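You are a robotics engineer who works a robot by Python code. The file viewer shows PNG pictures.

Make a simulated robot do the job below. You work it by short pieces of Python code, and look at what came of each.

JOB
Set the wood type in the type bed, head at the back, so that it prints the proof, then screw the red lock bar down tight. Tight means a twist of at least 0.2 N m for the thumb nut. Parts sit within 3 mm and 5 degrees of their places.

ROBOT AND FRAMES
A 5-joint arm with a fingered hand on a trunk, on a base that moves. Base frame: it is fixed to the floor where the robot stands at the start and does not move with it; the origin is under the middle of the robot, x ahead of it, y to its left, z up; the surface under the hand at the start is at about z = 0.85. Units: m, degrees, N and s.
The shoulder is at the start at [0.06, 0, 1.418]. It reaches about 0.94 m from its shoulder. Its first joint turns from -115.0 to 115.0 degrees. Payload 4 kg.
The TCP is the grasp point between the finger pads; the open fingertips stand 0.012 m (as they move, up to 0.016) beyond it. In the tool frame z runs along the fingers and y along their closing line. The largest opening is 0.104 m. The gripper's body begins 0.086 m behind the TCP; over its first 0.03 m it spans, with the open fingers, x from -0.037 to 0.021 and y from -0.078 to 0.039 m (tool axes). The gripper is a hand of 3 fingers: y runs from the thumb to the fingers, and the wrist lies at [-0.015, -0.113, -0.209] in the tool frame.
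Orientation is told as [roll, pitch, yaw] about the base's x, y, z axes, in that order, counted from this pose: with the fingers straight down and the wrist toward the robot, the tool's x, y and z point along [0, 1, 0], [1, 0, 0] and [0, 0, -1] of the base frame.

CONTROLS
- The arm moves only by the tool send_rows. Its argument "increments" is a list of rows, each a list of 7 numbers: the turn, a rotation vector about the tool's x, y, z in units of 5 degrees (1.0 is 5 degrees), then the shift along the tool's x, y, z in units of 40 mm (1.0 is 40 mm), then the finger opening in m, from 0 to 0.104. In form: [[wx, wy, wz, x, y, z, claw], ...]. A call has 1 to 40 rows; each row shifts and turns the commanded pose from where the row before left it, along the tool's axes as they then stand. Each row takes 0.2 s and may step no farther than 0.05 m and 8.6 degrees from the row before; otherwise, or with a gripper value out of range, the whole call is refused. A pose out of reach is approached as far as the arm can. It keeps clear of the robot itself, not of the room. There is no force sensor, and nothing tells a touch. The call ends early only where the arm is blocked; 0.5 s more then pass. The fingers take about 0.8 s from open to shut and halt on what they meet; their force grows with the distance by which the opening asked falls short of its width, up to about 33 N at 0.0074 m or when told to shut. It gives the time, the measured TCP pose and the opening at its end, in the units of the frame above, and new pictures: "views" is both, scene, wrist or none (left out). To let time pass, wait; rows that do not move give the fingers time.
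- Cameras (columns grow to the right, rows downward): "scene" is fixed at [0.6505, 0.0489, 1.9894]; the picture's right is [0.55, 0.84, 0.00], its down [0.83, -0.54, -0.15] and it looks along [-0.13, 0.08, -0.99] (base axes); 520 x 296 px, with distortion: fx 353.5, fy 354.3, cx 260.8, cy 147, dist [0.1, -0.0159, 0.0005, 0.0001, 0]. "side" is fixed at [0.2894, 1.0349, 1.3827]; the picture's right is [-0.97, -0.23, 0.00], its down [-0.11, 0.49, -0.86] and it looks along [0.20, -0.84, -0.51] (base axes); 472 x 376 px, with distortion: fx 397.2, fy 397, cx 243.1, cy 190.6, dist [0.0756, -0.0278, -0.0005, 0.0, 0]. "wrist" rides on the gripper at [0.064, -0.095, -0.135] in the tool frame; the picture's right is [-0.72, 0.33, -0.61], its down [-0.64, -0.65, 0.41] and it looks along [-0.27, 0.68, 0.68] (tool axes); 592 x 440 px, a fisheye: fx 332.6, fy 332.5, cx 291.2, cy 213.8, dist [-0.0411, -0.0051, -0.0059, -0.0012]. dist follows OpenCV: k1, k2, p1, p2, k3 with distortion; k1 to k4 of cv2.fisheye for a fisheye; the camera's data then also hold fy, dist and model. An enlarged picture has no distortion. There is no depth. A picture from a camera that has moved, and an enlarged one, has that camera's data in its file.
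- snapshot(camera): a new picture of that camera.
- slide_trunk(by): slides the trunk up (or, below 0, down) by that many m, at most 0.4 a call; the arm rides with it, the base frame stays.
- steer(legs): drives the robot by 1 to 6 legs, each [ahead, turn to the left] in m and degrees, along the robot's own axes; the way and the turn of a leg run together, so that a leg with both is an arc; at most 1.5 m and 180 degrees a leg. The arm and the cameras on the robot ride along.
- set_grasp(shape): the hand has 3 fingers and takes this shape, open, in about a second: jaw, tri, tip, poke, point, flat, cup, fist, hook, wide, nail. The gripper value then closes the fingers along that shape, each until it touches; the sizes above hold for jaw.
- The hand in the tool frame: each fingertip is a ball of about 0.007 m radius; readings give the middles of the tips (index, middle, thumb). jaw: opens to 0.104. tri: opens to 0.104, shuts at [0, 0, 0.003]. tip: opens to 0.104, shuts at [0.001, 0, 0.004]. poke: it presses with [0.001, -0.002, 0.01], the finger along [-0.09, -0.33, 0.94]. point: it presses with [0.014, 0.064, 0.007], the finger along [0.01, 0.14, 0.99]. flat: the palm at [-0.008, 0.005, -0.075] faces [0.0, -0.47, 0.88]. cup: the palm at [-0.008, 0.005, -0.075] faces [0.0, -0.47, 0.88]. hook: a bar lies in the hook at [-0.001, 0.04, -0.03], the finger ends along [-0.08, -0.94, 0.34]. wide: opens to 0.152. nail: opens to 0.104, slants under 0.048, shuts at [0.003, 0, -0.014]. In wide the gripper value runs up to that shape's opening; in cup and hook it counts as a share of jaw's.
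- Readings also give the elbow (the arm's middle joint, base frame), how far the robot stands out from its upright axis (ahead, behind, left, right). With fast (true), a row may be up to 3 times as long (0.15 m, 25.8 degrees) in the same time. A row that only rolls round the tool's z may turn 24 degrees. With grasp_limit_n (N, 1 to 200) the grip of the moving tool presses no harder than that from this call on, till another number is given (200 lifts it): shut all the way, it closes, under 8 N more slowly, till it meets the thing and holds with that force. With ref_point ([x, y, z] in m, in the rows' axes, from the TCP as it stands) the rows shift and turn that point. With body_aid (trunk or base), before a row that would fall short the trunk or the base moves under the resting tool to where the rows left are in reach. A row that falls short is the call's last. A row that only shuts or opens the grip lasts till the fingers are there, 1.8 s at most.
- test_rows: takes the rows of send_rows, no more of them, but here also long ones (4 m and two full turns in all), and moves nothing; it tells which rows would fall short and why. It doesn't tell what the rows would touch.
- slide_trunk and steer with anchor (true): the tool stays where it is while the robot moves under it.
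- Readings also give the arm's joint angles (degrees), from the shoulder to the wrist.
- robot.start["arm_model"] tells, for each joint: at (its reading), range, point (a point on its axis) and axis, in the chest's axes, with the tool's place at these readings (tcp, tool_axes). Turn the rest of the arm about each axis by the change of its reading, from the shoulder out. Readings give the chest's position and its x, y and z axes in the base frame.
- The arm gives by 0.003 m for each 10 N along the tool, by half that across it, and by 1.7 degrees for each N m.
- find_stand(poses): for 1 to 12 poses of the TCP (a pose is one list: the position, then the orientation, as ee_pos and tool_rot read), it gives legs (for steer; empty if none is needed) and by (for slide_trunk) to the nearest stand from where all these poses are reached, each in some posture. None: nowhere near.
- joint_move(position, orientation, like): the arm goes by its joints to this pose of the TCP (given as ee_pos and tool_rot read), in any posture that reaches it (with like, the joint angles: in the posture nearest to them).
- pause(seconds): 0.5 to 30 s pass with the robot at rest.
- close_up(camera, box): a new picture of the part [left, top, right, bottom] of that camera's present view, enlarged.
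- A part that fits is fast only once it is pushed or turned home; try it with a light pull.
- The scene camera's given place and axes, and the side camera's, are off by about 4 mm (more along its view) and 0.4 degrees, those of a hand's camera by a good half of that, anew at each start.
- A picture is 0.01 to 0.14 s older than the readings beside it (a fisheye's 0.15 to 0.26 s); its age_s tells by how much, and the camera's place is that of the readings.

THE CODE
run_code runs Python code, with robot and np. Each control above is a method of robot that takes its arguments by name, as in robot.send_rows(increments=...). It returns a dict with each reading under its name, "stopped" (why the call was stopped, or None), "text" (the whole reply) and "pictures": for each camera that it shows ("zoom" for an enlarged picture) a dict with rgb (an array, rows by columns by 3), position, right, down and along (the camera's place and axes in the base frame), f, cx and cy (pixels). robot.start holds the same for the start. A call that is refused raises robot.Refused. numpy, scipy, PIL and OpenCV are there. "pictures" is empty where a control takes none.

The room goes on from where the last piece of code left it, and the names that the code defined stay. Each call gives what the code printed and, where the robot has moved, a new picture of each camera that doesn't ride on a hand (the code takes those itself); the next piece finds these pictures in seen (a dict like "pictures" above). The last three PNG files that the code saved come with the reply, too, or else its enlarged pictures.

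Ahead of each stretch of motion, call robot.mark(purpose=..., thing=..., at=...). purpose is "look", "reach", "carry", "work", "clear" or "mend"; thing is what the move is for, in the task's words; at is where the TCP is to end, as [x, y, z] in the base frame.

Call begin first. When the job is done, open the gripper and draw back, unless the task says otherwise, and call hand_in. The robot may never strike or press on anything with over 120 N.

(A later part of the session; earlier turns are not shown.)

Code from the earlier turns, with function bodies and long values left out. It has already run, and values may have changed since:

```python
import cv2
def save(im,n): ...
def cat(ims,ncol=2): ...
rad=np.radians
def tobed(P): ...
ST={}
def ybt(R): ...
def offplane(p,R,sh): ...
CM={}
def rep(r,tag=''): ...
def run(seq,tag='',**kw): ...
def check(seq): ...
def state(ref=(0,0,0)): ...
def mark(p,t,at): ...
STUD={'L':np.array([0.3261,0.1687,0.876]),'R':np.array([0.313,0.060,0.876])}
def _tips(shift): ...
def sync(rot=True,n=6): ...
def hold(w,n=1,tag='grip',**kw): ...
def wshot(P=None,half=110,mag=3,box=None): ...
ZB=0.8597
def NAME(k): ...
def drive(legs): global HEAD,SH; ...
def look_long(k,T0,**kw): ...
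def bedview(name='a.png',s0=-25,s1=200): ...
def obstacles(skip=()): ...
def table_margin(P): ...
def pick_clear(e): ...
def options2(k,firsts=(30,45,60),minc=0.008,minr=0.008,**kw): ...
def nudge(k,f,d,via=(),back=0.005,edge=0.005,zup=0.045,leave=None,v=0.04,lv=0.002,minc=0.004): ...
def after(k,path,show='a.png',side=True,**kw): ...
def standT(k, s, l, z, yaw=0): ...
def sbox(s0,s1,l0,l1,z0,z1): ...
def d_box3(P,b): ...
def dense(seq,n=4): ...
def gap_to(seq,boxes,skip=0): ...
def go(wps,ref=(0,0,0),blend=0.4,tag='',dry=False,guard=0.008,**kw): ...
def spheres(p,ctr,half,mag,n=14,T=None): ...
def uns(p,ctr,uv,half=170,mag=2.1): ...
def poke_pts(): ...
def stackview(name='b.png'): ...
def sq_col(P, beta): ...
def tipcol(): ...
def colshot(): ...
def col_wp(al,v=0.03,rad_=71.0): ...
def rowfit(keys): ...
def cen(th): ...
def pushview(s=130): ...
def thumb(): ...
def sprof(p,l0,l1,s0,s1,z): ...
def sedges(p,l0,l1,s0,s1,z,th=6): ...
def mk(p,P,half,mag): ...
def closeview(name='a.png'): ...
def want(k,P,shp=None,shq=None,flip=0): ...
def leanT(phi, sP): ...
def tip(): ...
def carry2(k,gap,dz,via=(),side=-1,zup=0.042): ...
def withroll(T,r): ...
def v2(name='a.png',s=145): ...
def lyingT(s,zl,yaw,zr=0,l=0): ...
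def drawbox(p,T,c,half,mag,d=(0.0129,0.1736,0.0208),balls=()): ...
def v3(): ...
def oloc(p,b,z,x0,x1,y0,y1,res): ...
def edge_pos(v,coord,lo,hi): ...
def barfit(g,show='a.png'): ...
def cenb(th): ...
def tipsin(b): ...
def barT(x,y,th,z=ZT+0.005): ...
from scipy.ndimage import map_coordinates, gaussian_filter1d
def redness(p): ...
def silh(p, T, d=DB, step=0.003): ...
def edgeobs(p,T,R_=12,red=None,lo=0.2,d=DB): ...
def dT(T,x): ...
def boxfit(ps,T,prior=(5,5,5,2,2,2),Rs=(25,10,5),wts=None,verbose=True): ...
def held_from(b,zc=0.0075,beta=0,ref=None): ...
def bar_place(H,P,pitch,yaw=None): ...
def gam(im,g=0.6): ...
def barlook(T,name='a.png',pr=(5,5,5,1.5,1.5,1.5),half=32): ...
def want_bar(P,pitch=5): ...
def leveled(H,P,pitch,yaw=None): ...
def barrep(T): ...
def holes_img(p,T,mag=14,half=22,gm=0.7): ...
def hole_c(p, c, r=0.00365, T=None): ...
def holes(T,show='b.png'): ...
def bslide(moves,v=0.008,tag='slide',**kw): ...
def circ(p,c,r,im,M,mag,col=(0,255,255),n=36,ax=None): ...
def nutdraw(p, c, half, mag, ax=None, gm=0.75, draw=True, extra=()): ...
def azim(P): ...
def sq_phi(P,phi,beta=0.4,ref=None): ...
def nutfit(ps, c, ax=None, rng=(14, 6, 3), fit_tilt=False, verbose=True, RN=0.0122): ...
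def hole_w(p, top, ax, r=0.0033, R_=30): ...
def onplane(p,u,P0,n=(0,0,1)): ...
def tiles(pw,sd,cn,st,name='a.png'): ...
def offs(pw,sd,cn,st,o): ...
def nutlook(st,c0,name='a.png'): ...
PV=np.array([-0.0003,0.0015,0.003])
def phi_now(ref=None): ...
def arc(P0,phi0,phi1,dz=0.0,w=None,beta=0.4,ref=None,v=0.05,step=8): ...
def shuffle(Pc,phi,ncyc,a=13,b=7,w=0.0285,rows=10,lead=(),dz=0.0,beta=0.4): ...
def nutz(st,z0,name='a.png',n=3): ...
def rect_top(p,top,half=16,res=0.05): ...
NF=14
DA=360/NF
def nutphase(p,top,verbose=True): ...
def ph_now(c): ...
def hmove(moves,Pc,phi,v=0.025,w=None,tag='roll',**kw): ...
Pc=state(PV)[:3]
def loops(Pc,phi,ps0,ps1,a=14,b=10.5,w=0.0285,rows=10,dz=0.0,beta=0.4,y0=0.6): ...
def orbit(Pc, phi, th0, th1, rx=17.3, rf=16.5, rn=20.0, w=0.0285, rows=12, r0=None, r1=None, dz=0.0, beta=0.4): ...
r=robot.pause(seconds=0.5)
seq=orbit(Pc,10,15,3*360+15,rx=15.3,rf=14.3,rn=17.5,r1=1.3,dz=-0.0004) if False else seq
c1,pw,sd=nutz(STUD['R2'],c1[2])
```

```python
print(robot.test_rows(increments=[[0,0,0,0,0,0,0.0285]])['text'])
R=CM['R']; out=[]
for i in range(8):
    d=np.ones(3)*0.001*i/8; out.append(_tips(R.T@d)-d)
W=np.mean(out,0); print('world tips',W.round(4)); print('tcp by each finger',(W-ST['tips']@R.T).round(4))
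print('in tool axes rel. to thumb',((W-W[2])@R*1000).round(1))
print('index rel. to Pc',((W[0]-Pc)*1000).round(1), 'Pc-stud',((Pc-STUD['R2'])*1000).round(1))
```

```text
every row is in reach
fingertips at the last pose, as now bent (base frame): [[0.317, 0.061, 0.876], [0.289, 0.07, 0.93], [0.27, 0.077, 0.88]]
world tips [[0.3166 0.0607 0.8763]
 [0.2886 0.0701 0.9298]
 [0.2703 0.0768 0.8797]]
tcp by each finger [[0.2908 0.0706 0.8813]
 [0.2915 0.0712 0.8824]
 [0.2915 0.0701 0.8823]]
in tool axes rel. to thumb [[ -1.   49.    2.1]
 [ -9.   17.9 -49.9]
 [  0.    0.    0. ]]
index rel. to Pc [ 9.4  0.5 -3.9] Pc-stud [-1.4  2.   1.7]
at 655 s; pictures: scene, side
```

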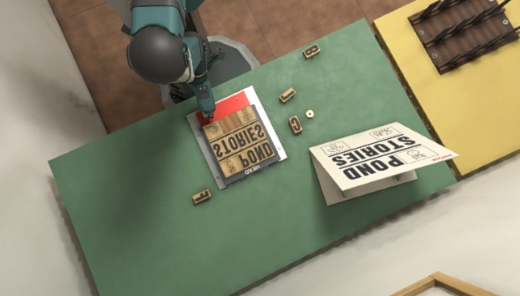

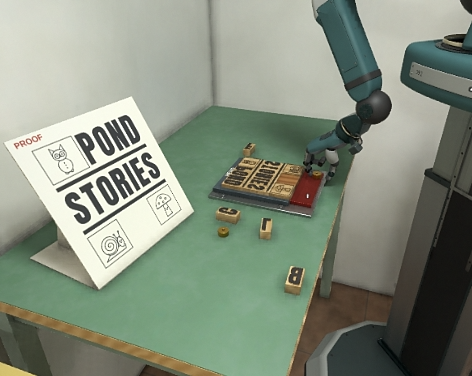

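```python
mark('mend','thumb nut',Pc)
hmove([(3.5,-6)],Pc,10,v=0.025); print(ST['tips'][[0,2]].tolist()); ra=ph_now(c1)
mark('work','thumb nut',Pc)
hmove([(-2,-6)],Pc,10); print(ST['tips'][[0,2]].tolist()); rb=ph_now(c1)
c1,pw,sd=nutz(STUD['R2'],c1[2])
```

```text
roll t 656.1 tcp [0.3064 0.0655 0.8816] err mm [ 4.9 -1.2 -1.6] deg [-0.09  0.24  0.08] w 0.0286 
[[0.0, 0.02, 0.0038], [0.0005, -0.0221, 0.0033]]
phase 20.7 R 12.78 c [ 0.04 -0.18] score 0.57
roll t 657.0 tcp [0.3051 0.0601 0.8814] err mm [ 5.4 -1.4 -1.8] deg [ 0.04 -0.01  0.18] w 0.0273 
[[-0.001, 0.0215, 0.0039], [0.0005, -0.0221, 0.0033]]
phase 1.0 R 12.79 c [ 0.11 -0.15] score 0.61
x off -0.05 nut over bar 1.01
at 657 s; pictures: scene, side, a.png
```

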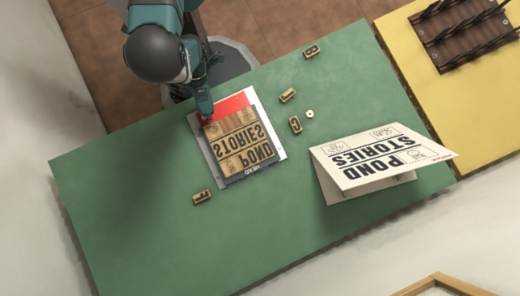

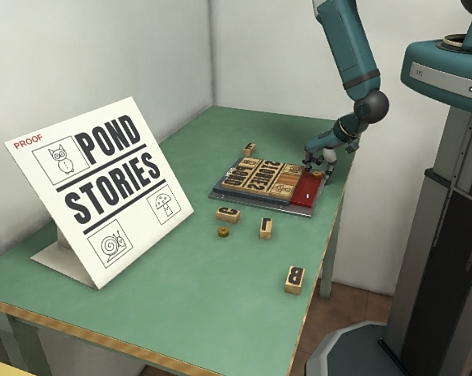

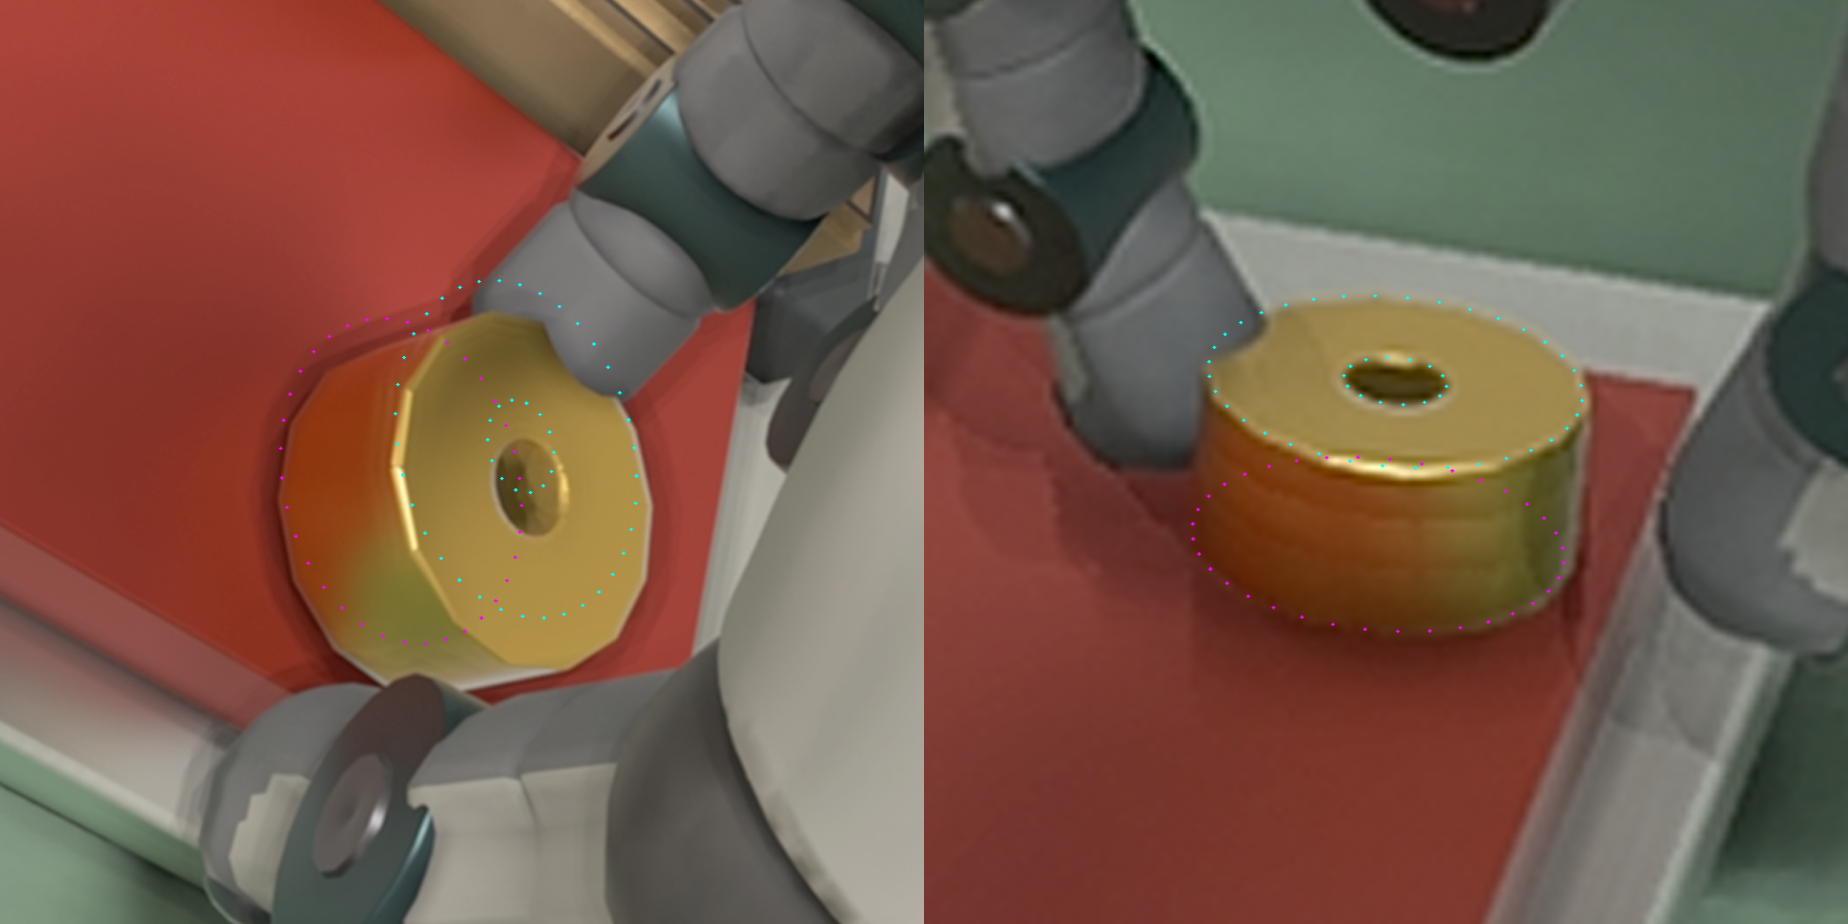

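```python
seq=orbit(Pc,10,8,720-12,rx=17.4,rf=16.8,rn=20.0,dz=-0.0002); check(seq)
def run2(seq,tag='',**kw):
    try: run(seq,tag,**kw); return True
    except RuntimeError:
        rep(robot.pause(seconds=0.5),'rest'); CM['p'],CM['R']=ST['p'].copy(),ST['R'].copy(); sync(); return False
ok=run2(seq,'spin'); print(ST['tips'])
c1,pw,sd=nutz(STUD['R2'],c1[2]-0.0007); ra=ph_now(c1)
```

```text
spin t 662.1 tcp [0.3042 0.0655 0.8854] err mm [ 0.2 -0.2  2.3] deg [-0.12  0.04  0.18] w 0.0294 
[[-0.0004  0.0241  0.0036]
 [-0.0095 -0.0039 -0.0464]
 [ 0.0005 -0.0221  0.0033]]
x off -0.14 nut over bar 0.28
phase 5.4 R 12.49 c [ 0.03 -0.2 ] score 0.63
at 662 s; pictures: scene, side, a.png
```

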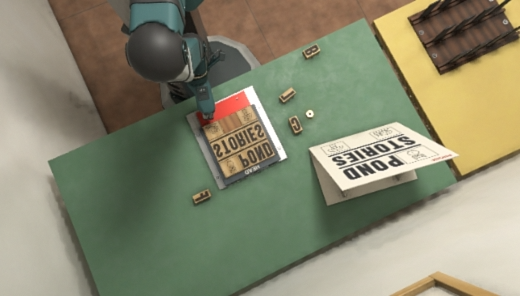

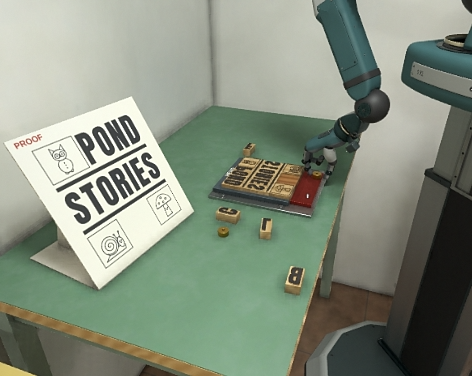

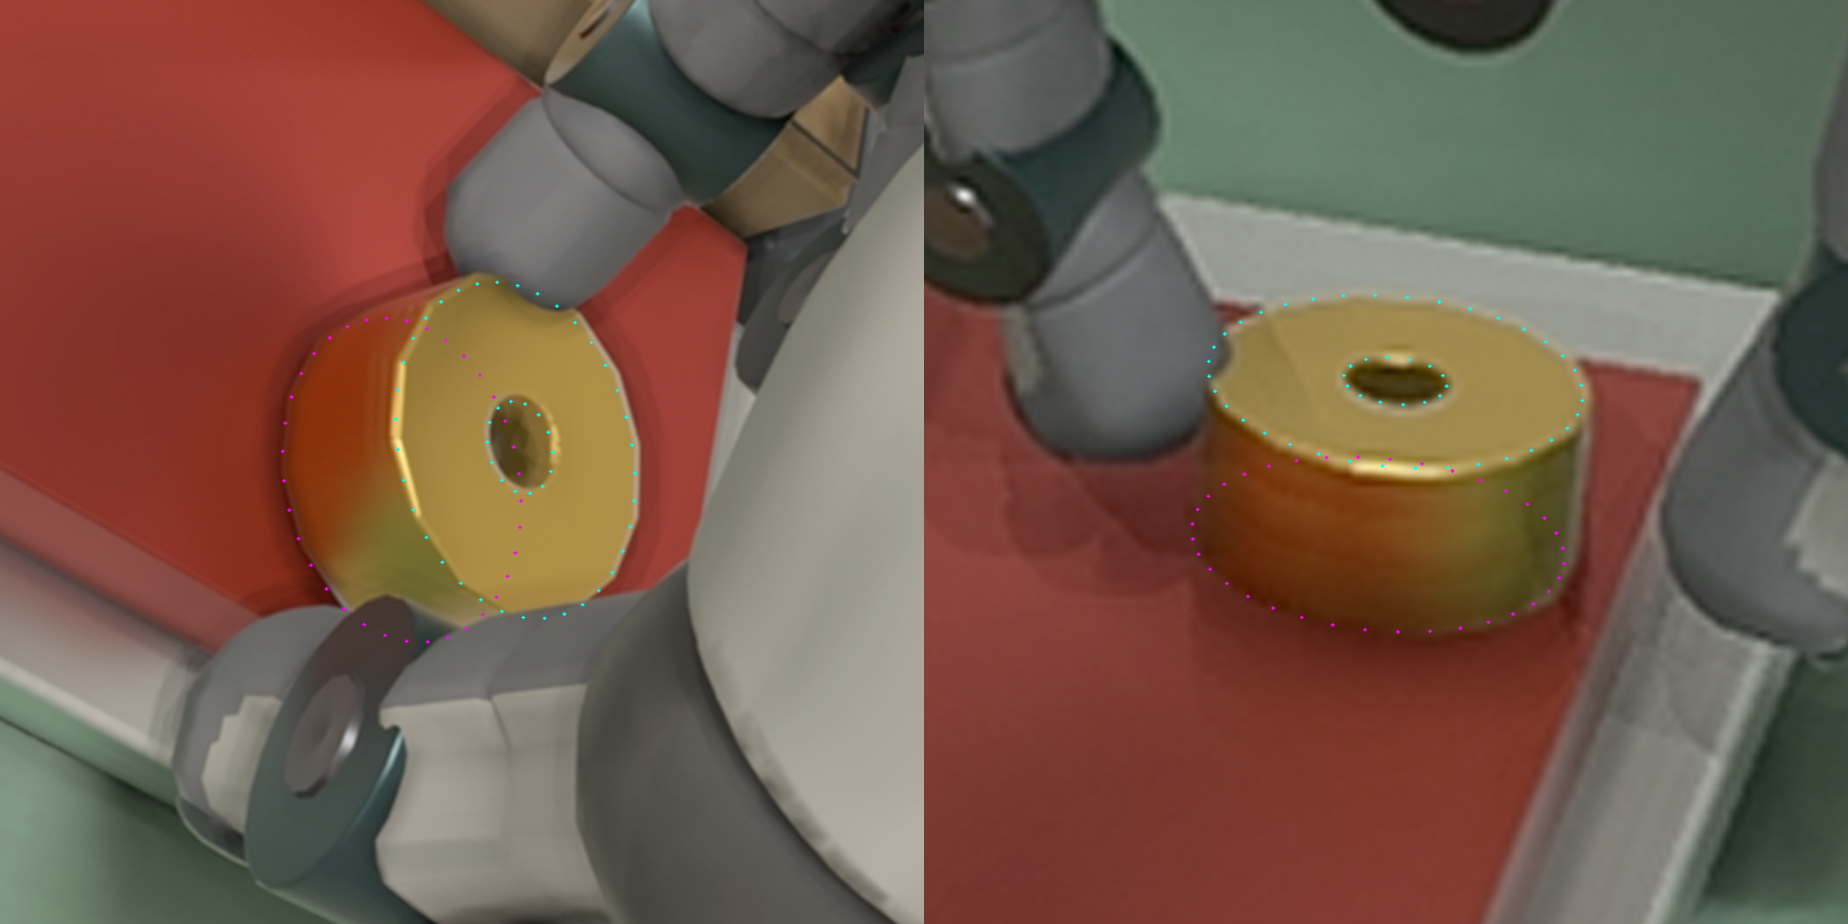

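```python
hmove([(3.0,0.5),(2.5,-4.5)],Pc,10); ra=ph_now(c1)
hmove([(-2.0,-5)],Pc,10); print(ST['tips'][[0,2]].tolist()); rb=ph_now(c1)
c1,pw,sd=nutz(STUD['R2'],c1[2])
```

```text
roll t 663.2 tcp [0.3034 0.0653 0.8837] err mm [0.8 0.1 0.5] deg [-0.14 -0.16 -0.02] w 0.028 
phase 3.5 R 12.54 c [ 0.04 -0.19] score 0.66
roll t 664.0 tcp [0.3044 0.0601 0.8826] err mm [ 3.7 -1.1 -0.6] deg [-0.02 -0.1   0.08] w 0.0294 
[[0.0002, 0.0233, 0.0041], [0.0005, -0.0221, 0.0033]]
phase 3.5 R 12.6 c [ 0.1  -0.21] score 0.61
x off -0.14 nut over bar 0.24
at 664 s; pictures: scene, side, a.png
```

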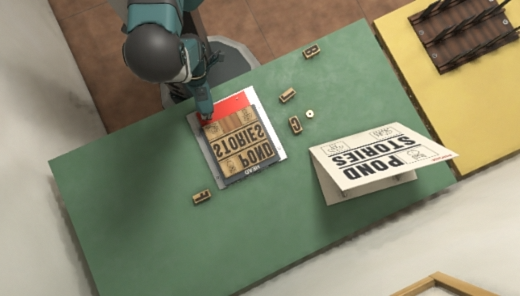

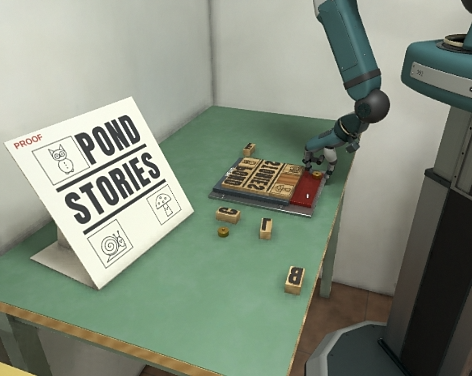

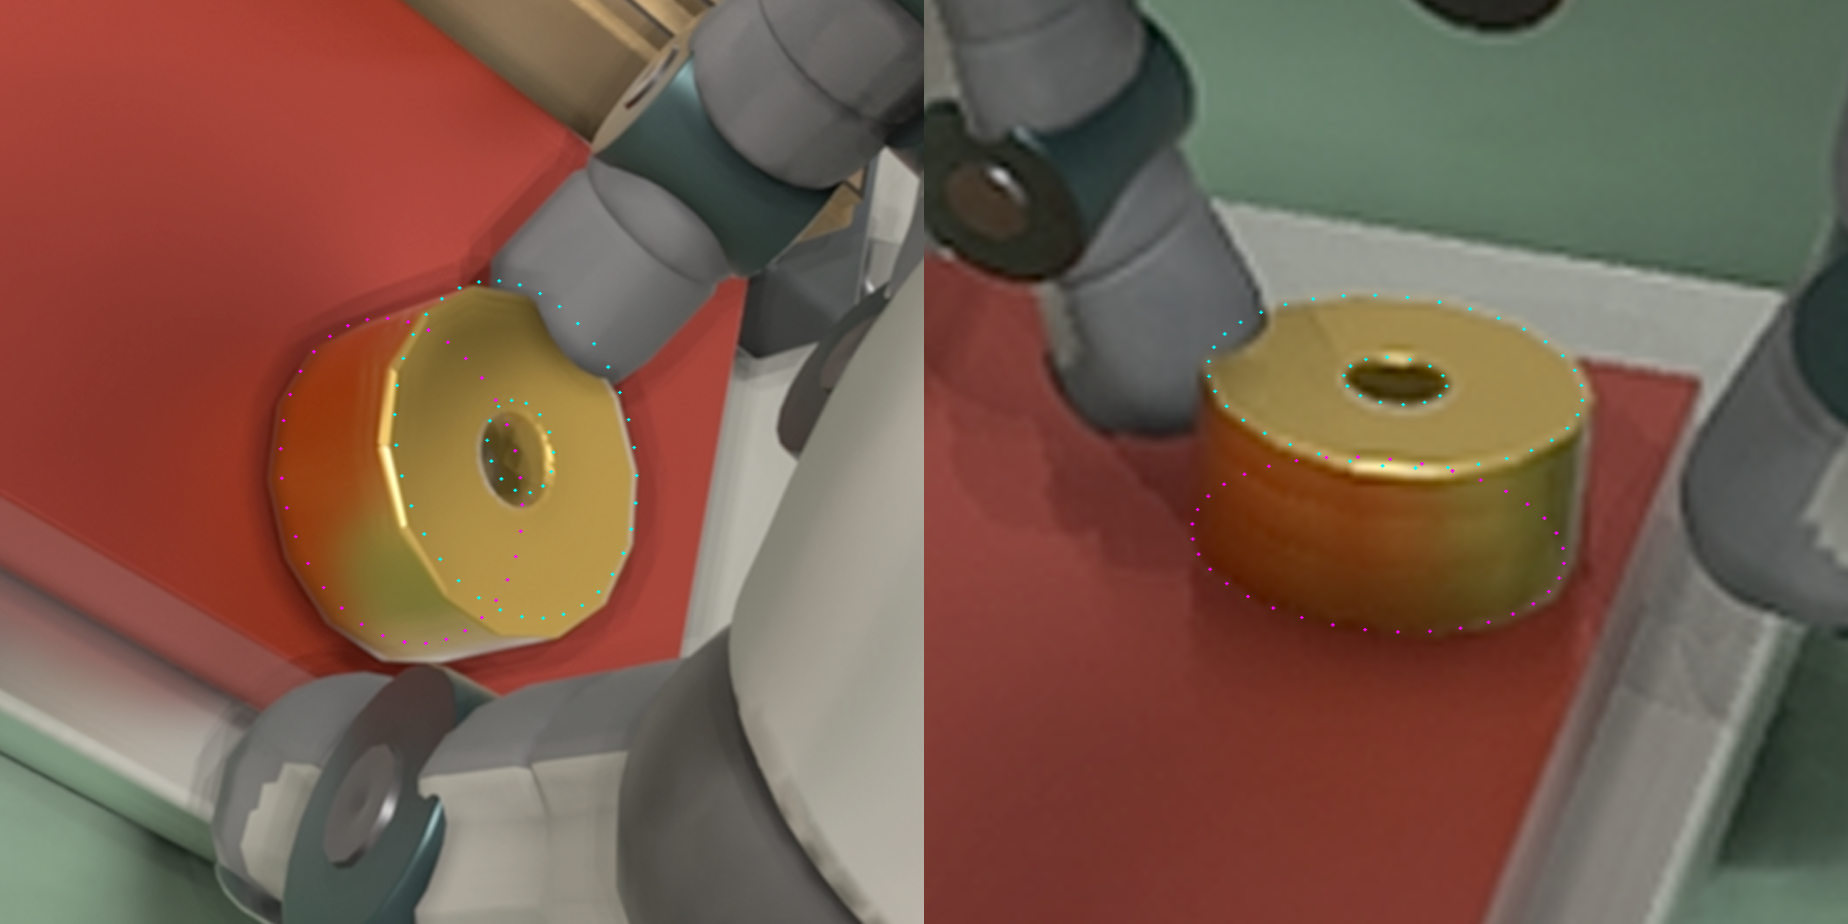

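```python
Pt=Pc+[0,0,-0.0012]; mark('work','thumb nut',Pt)
go([(Pc,sq_phi(Pc,14,0.4,PV),0.034,0.03)]+arc(Pc,14,26,dz=-0.0012,w=0.034),ref=PV,blend=0.3,tag='recentre')
r_=ph_now(c1); hold(0.0,2,grasp_limit_n=30); print(ST['tips'][[0,2]].tolist())
r0=ph_now(c1); c1,pw,sd=nutz(STUD['R2'],c1[2],'b.png',n=1)
go(arc(Pt,26,12),ref=PV,blend=0.3,tag='tighten'); print(ST['tips'][[0,2]].tolist()); r1=ph_now(c1)
c1_,pw,sd=nutz(STUD['R2'],c1[2],n=1); save(cat([r_[2],r0[2],r1[2]],3),'c.png')
```

```text
recentre t 665.9 tcp [0.3056 0.0617 0.882 ] err mm [-0.2  0.1  0.3] deg [ 0.29 -0.02 -0.12] w 0.0333 
phase 3.4 R 12.66 c [ 0.13 -0.31] score 0.71
grip t 667.4 tcp [0.306  0.0618 0.8818] err mm [0.2 0.2 0.1] deg [ 0.29 -0.02 -0.12] w 0.0209 
[[0.0014, 0.0177, 0.0038], [0.0004, -0.0145, 0.0021]]
phase 2.3 R 12.95 c [-0.23 -0.29] score 0.39
x off -0.13 nut over bar 0.31
tighten t 668.8 tcp [0.3069 0.0629 0.8807] err mm [ 0.9  1.5 -1.2] deg [-0.01  0.    0.18] w 0.0171 
[[0.0004, 0.0176, 0.0041], [0.0023, -0.0118, 0.0021]]
phase 17.1 R 12.7 c [-0.1  -0.15] score 0.39
x off -0.19 nut over bar 0.23
at 669 s; pictures: scene, side, b.png, a.png, c.png
```

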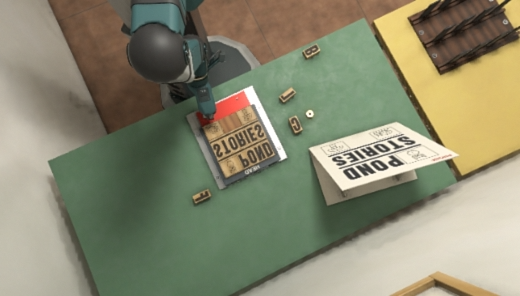

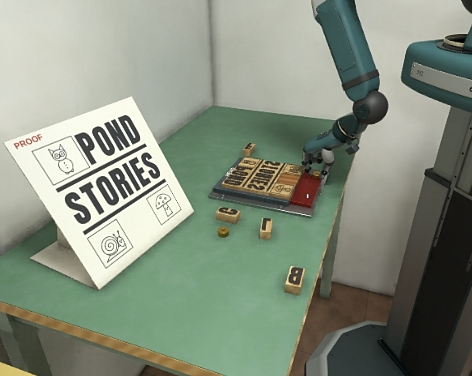

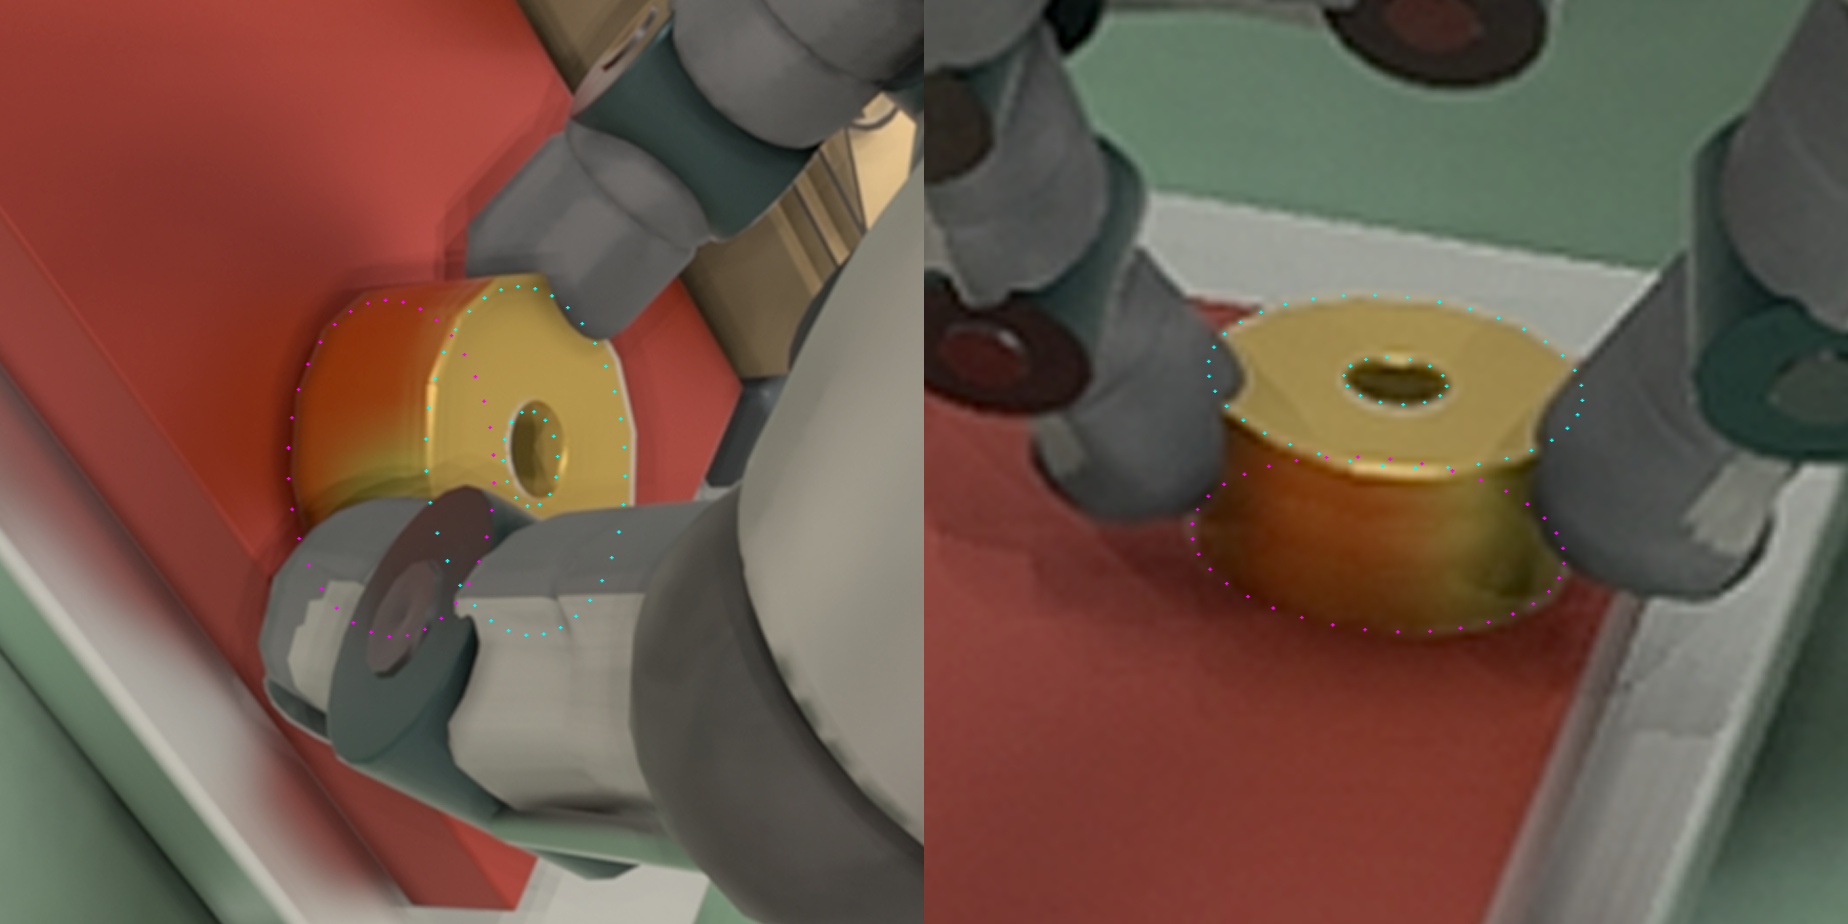

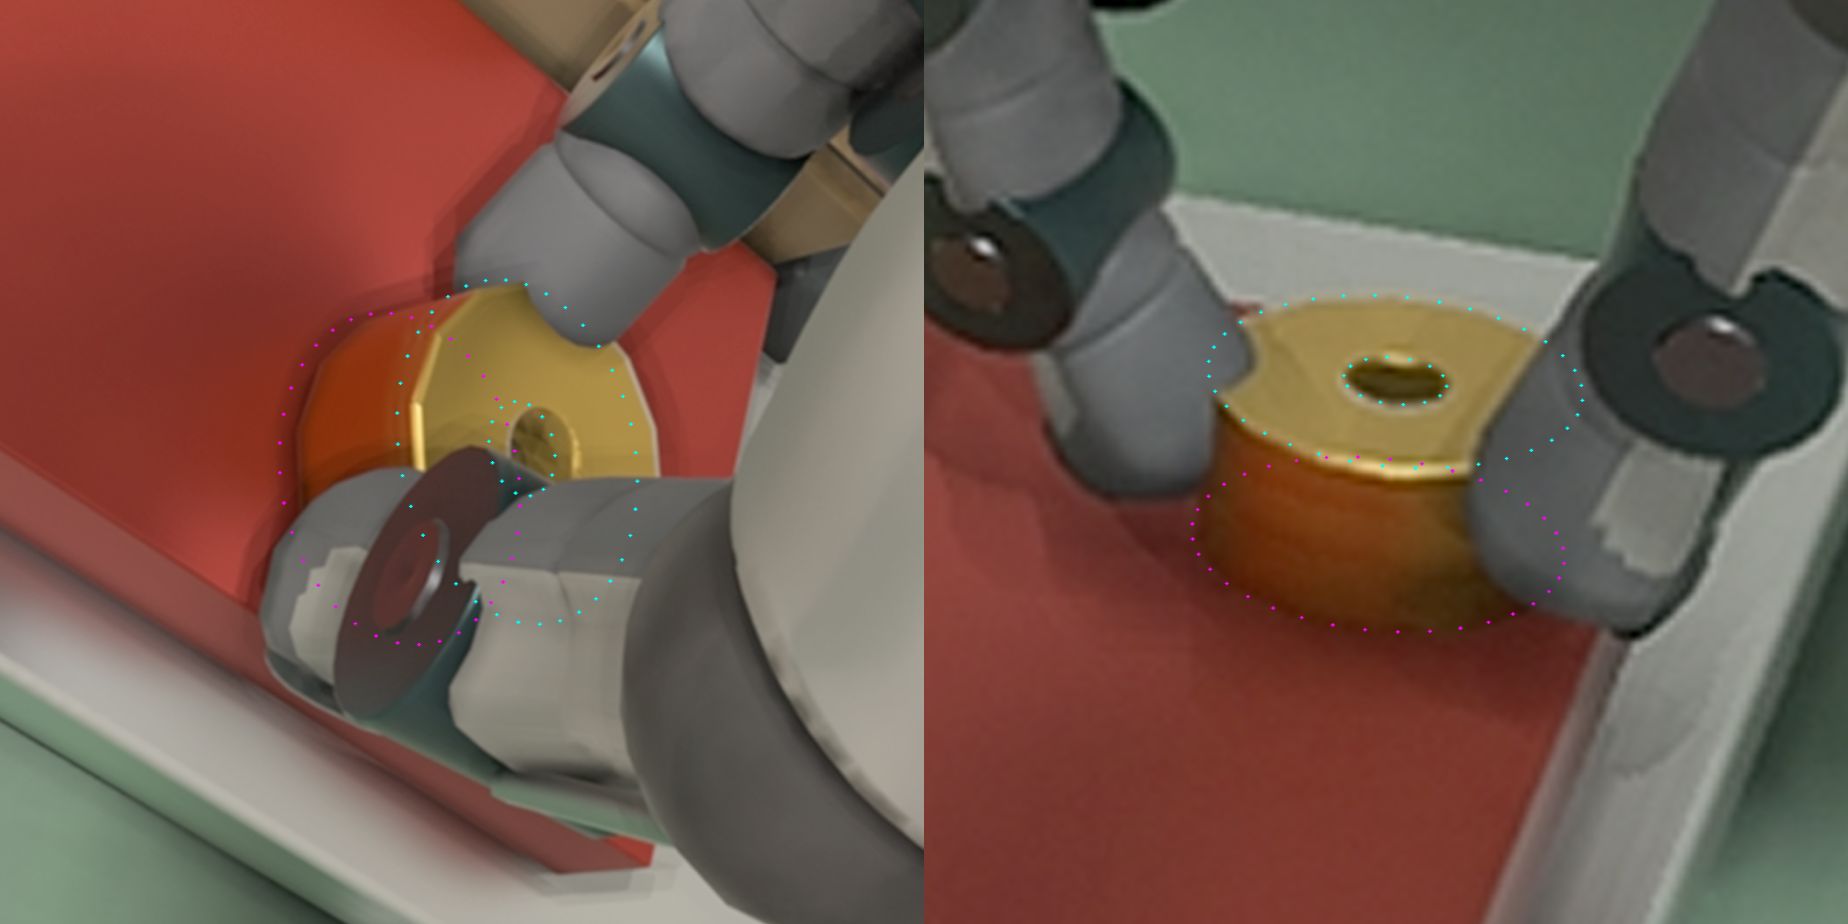

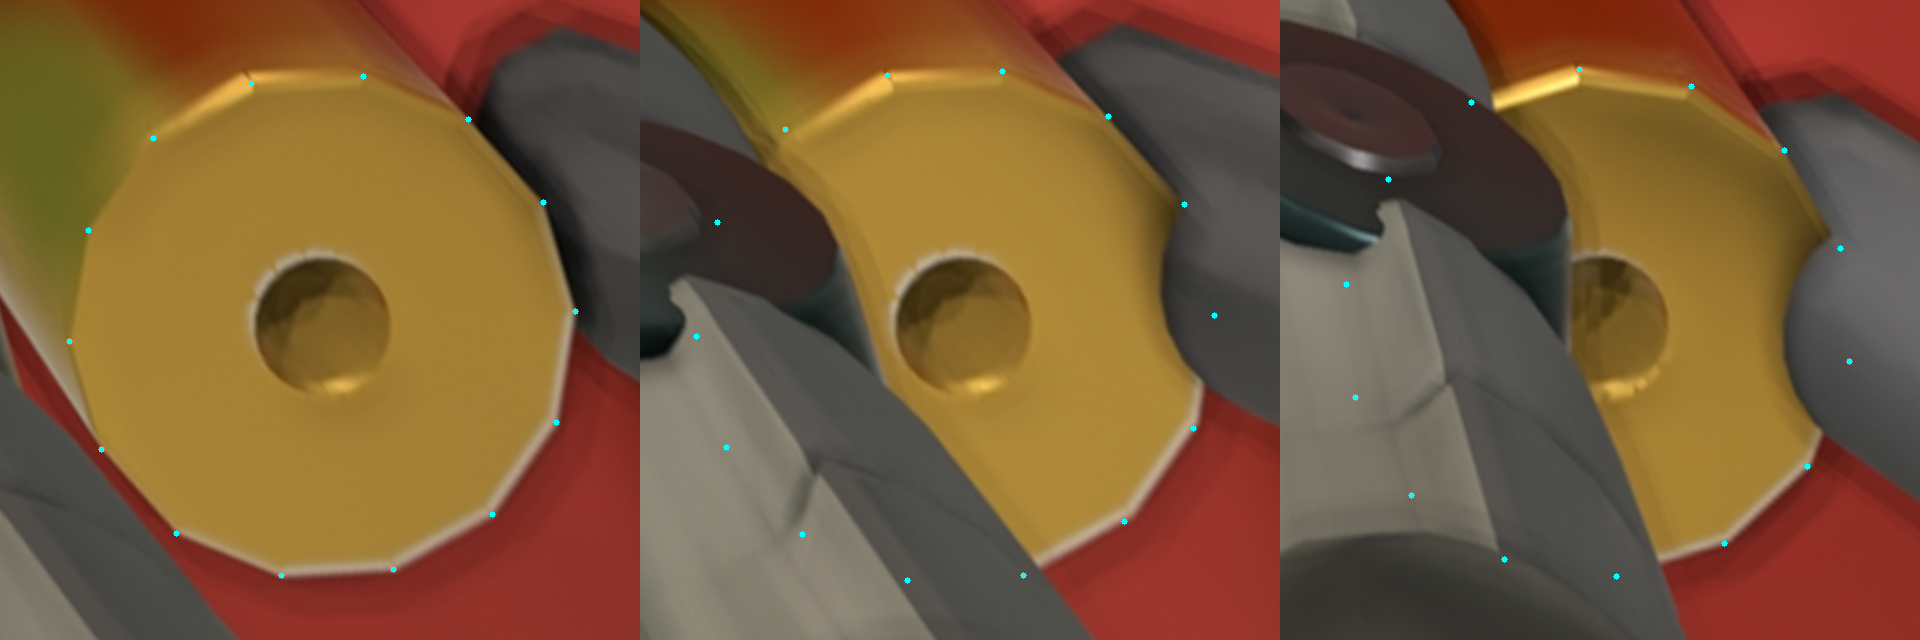

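```python
def hx(P,phi): yaw=azim(P)+phi; return np.array([-np.sin(rad(yaw)),np.cos(rad(yaw)),0]),np.array([np.cos(rad(yaw)),np.sin(rad(yaw)),0])
ex,ey=hx(Pt,5); Pt2=Pt-ex*0.003+ey*0.0005
go(arc(Pt2,12,-4),ref=PV,blend=0.3,tag='tighten'); print(ST['tips'][[0,2]].tolist()); r2=ph_now(c1)
c1_,pw,sd=nutz(STUD['R2'],c1[2],n=1); save(cat([r1[2],r2[2]],2),'c.png')
```

```text
tighten t 670.2 tcp [0.3068 0.0595 0.8812] err mm [ 1.5  1.2 -0.8] deg [-0.17 -0.01  0.35] w 0.0167 
[[0.0002, 0.0173, 0.0045], [0.0057, -0.0112, 0.0027]]
phase 4.4 R 12.18 c [-0.72  0.5 ] score 0.16
x off -0.26 nut over bar -0.07
at 670 s; pictures: scene, side, a.png, c.png
```

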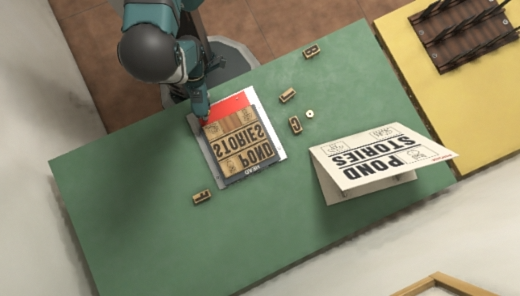

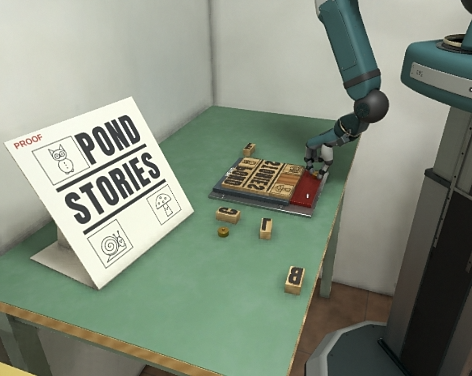

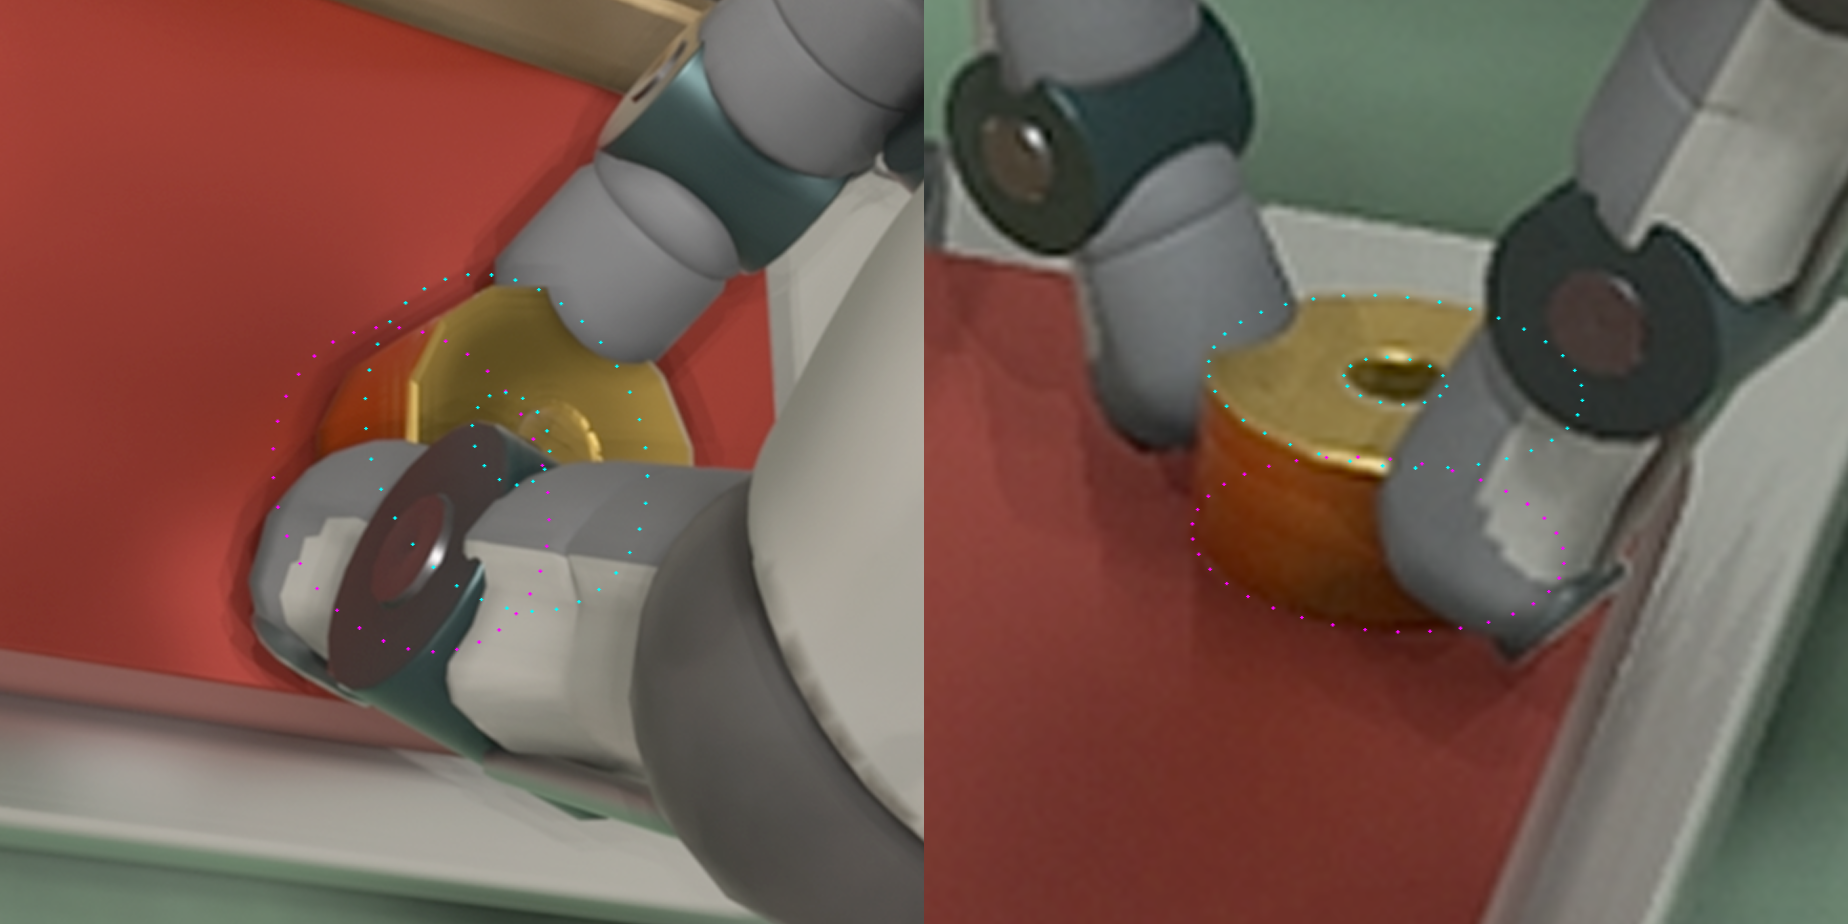

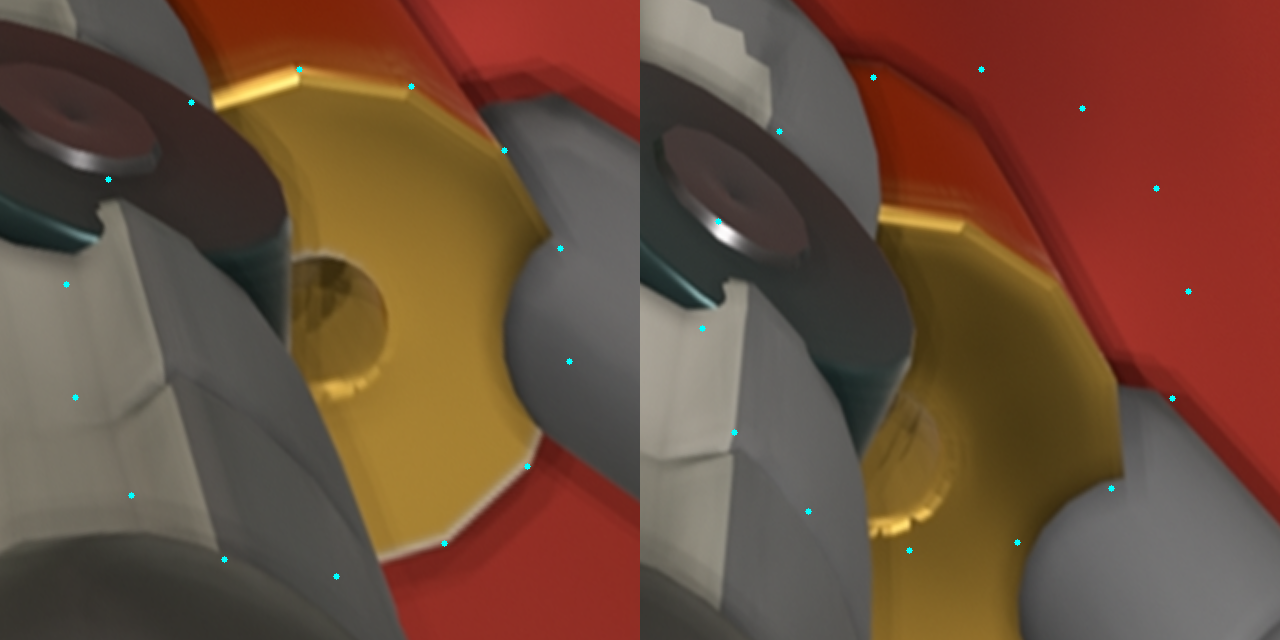

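```python
def nutphase(p,top,verbose=True,rng=5.5):
    im=rect_top(p,top,half=19).astype(np.float32); G=cv2.GaussianBlur(im,(0,0),1.6); c0=380
    gx=cv2.Sobel(G,cv2.CV_32F,1,0); gy=cv2.Sobel(G,cv2.CV_32F,0,1)
    gold=cv2.GaussianBlur(((G[...,1]>0.66*G[...,0])&(G[...,2]<0.62*G[...,1])&(G[...,0]>1.08*G[...,1])).astype(np.float32),(0,0),2)
    ts=rad(np.arange(0,360,2.0)); Jxx=(gx*gx).sum(2); Jyy=(gy*gy).sum(2); Jxy=(gx*gy).sum(2)
    def sc_(x,soft=None):
        a=(ts-rad(x[3]))%(2*np.pi/NF)-np.pi/NF; r=x[2]*np.cos(np.pi/NF)/np.cos(a); n=ts-a
        X=c0+20*(x[0]+r*np.cos(ts)); Y=c0-20*(x[1]+r*np.sin(ts)); nx,ny=np.cos(n),-np.sin(n); S=lambda A,dx=0: map_coordinates(A,[Y+dx*ny,X+dx*nx],order=1)
        e=np.sqrt(np.maximum(S(Jxx)*nx*nx+2*S(Jxy)*nx*ny+S(Jyy)*ny*ny,0)) if soft is None else S(soft)
        return (S(gold,-22)*e/(e+25)).mean()
    soft=cv2.GaussianBlur(np.sqrt(Jxx+Jyy),(0,0),4); g=np.arange(-rng,rng+.01,0.35)
    _,x0,y0=max((sc_([a,b_,12.6,0],soft),a,b_) for a in g for b_ in g)
    from scipy.optimize import minimize
    best=[]
    for ph in np.arange(0,DA,4.3):
        s0=np.array([x0,y0,12.65,ph]); r=minimize(lambda x:-sc_(x),s0,method='Nelder-Mead',options=dict(initial_simplex=s0+np.r_[np.zeros((1,4)),np.diag([0.25,-0.25,0.15,2])],xatol=0.01,fatol=1e-4)); best.append((r.fun,*r.x))
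    b_=min(best)
    if verbose: print('phase',round(b_[4]%DA,1),'R',round(b_[3],2),'c',np.round(b_[1:3],2),'score',round(-b_[0],2))
    im=im.astype(np.uint8).copy()
    for k in range(NF): a=rad(b_[4]+DA*k); cv2.circle(im,(int(c0+20*(b_[1]+b_[3]*np.cos(a))),int(c0-20*(b_[2]+b_[3]*np.sin(a)))),4,(0,255,255),-1)
    return b_[4]%DA,top+np.array([b_[1],b_[2],0])/1000,cv2.resize(im,(480,480),interpolation=cv2.INTER_AREA)
def ph_now(c):
    pw=wshot(c+[0,0,0.008],half=56,mag=5); return nutphase(pw,c+[0,0,0.012])
c1=np.r_[STUD['R2'][:2],ZB+0.0102]
r2=ph_now(c1)
hold(0.034,1)
go(arc(Pt2,-4,30,w=0.034),ref=PV,blend=0.3,tag='swing back'); print(ST['tips'][[0,2]].tolist()); r3=ph_now(c1)
ex,ey=hx(Pt2,30); d=r3[1]-state(PV)[:3]; print('nut top from pivot (left, fwd, up)',np.round([d@ex*1000,d@ey*1000,d[2]*1000],1))
c1_,pw,sd=nutz(STUD['R2'],c1[2],n=1); save(cat([r2[2],r3[2]],2),'c.png')
```

```text
phase 16.6 R 12.67 c [-0.94 -3.6 ] score 0.28
grip t 671.5 tcp [0.3048 0.0585 0.8821] err mm [-0.5  0.2  0.1] deg [-0.03  0.02  0.15] w 0.035 
swing back t 673.7 tcp [0.3047 0.0585 0.8817] err mm [-0.2 -0.3  0. ] deg [0.03 0.3  0.05] w 0.0351 
[[-0.0001, 0.0245, 0.0043], [-0.0002, -0.0242, 0.0027]]
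phase 18.6 R 12.63 c [1.13 0.42] score 0.76
nut top from pivot (left, fwd, up) [1.4 3.3 2.9]
x off -0.08 nut over bar 0.26
at 674 s; pictures: scene, side, a.png, c.png
```

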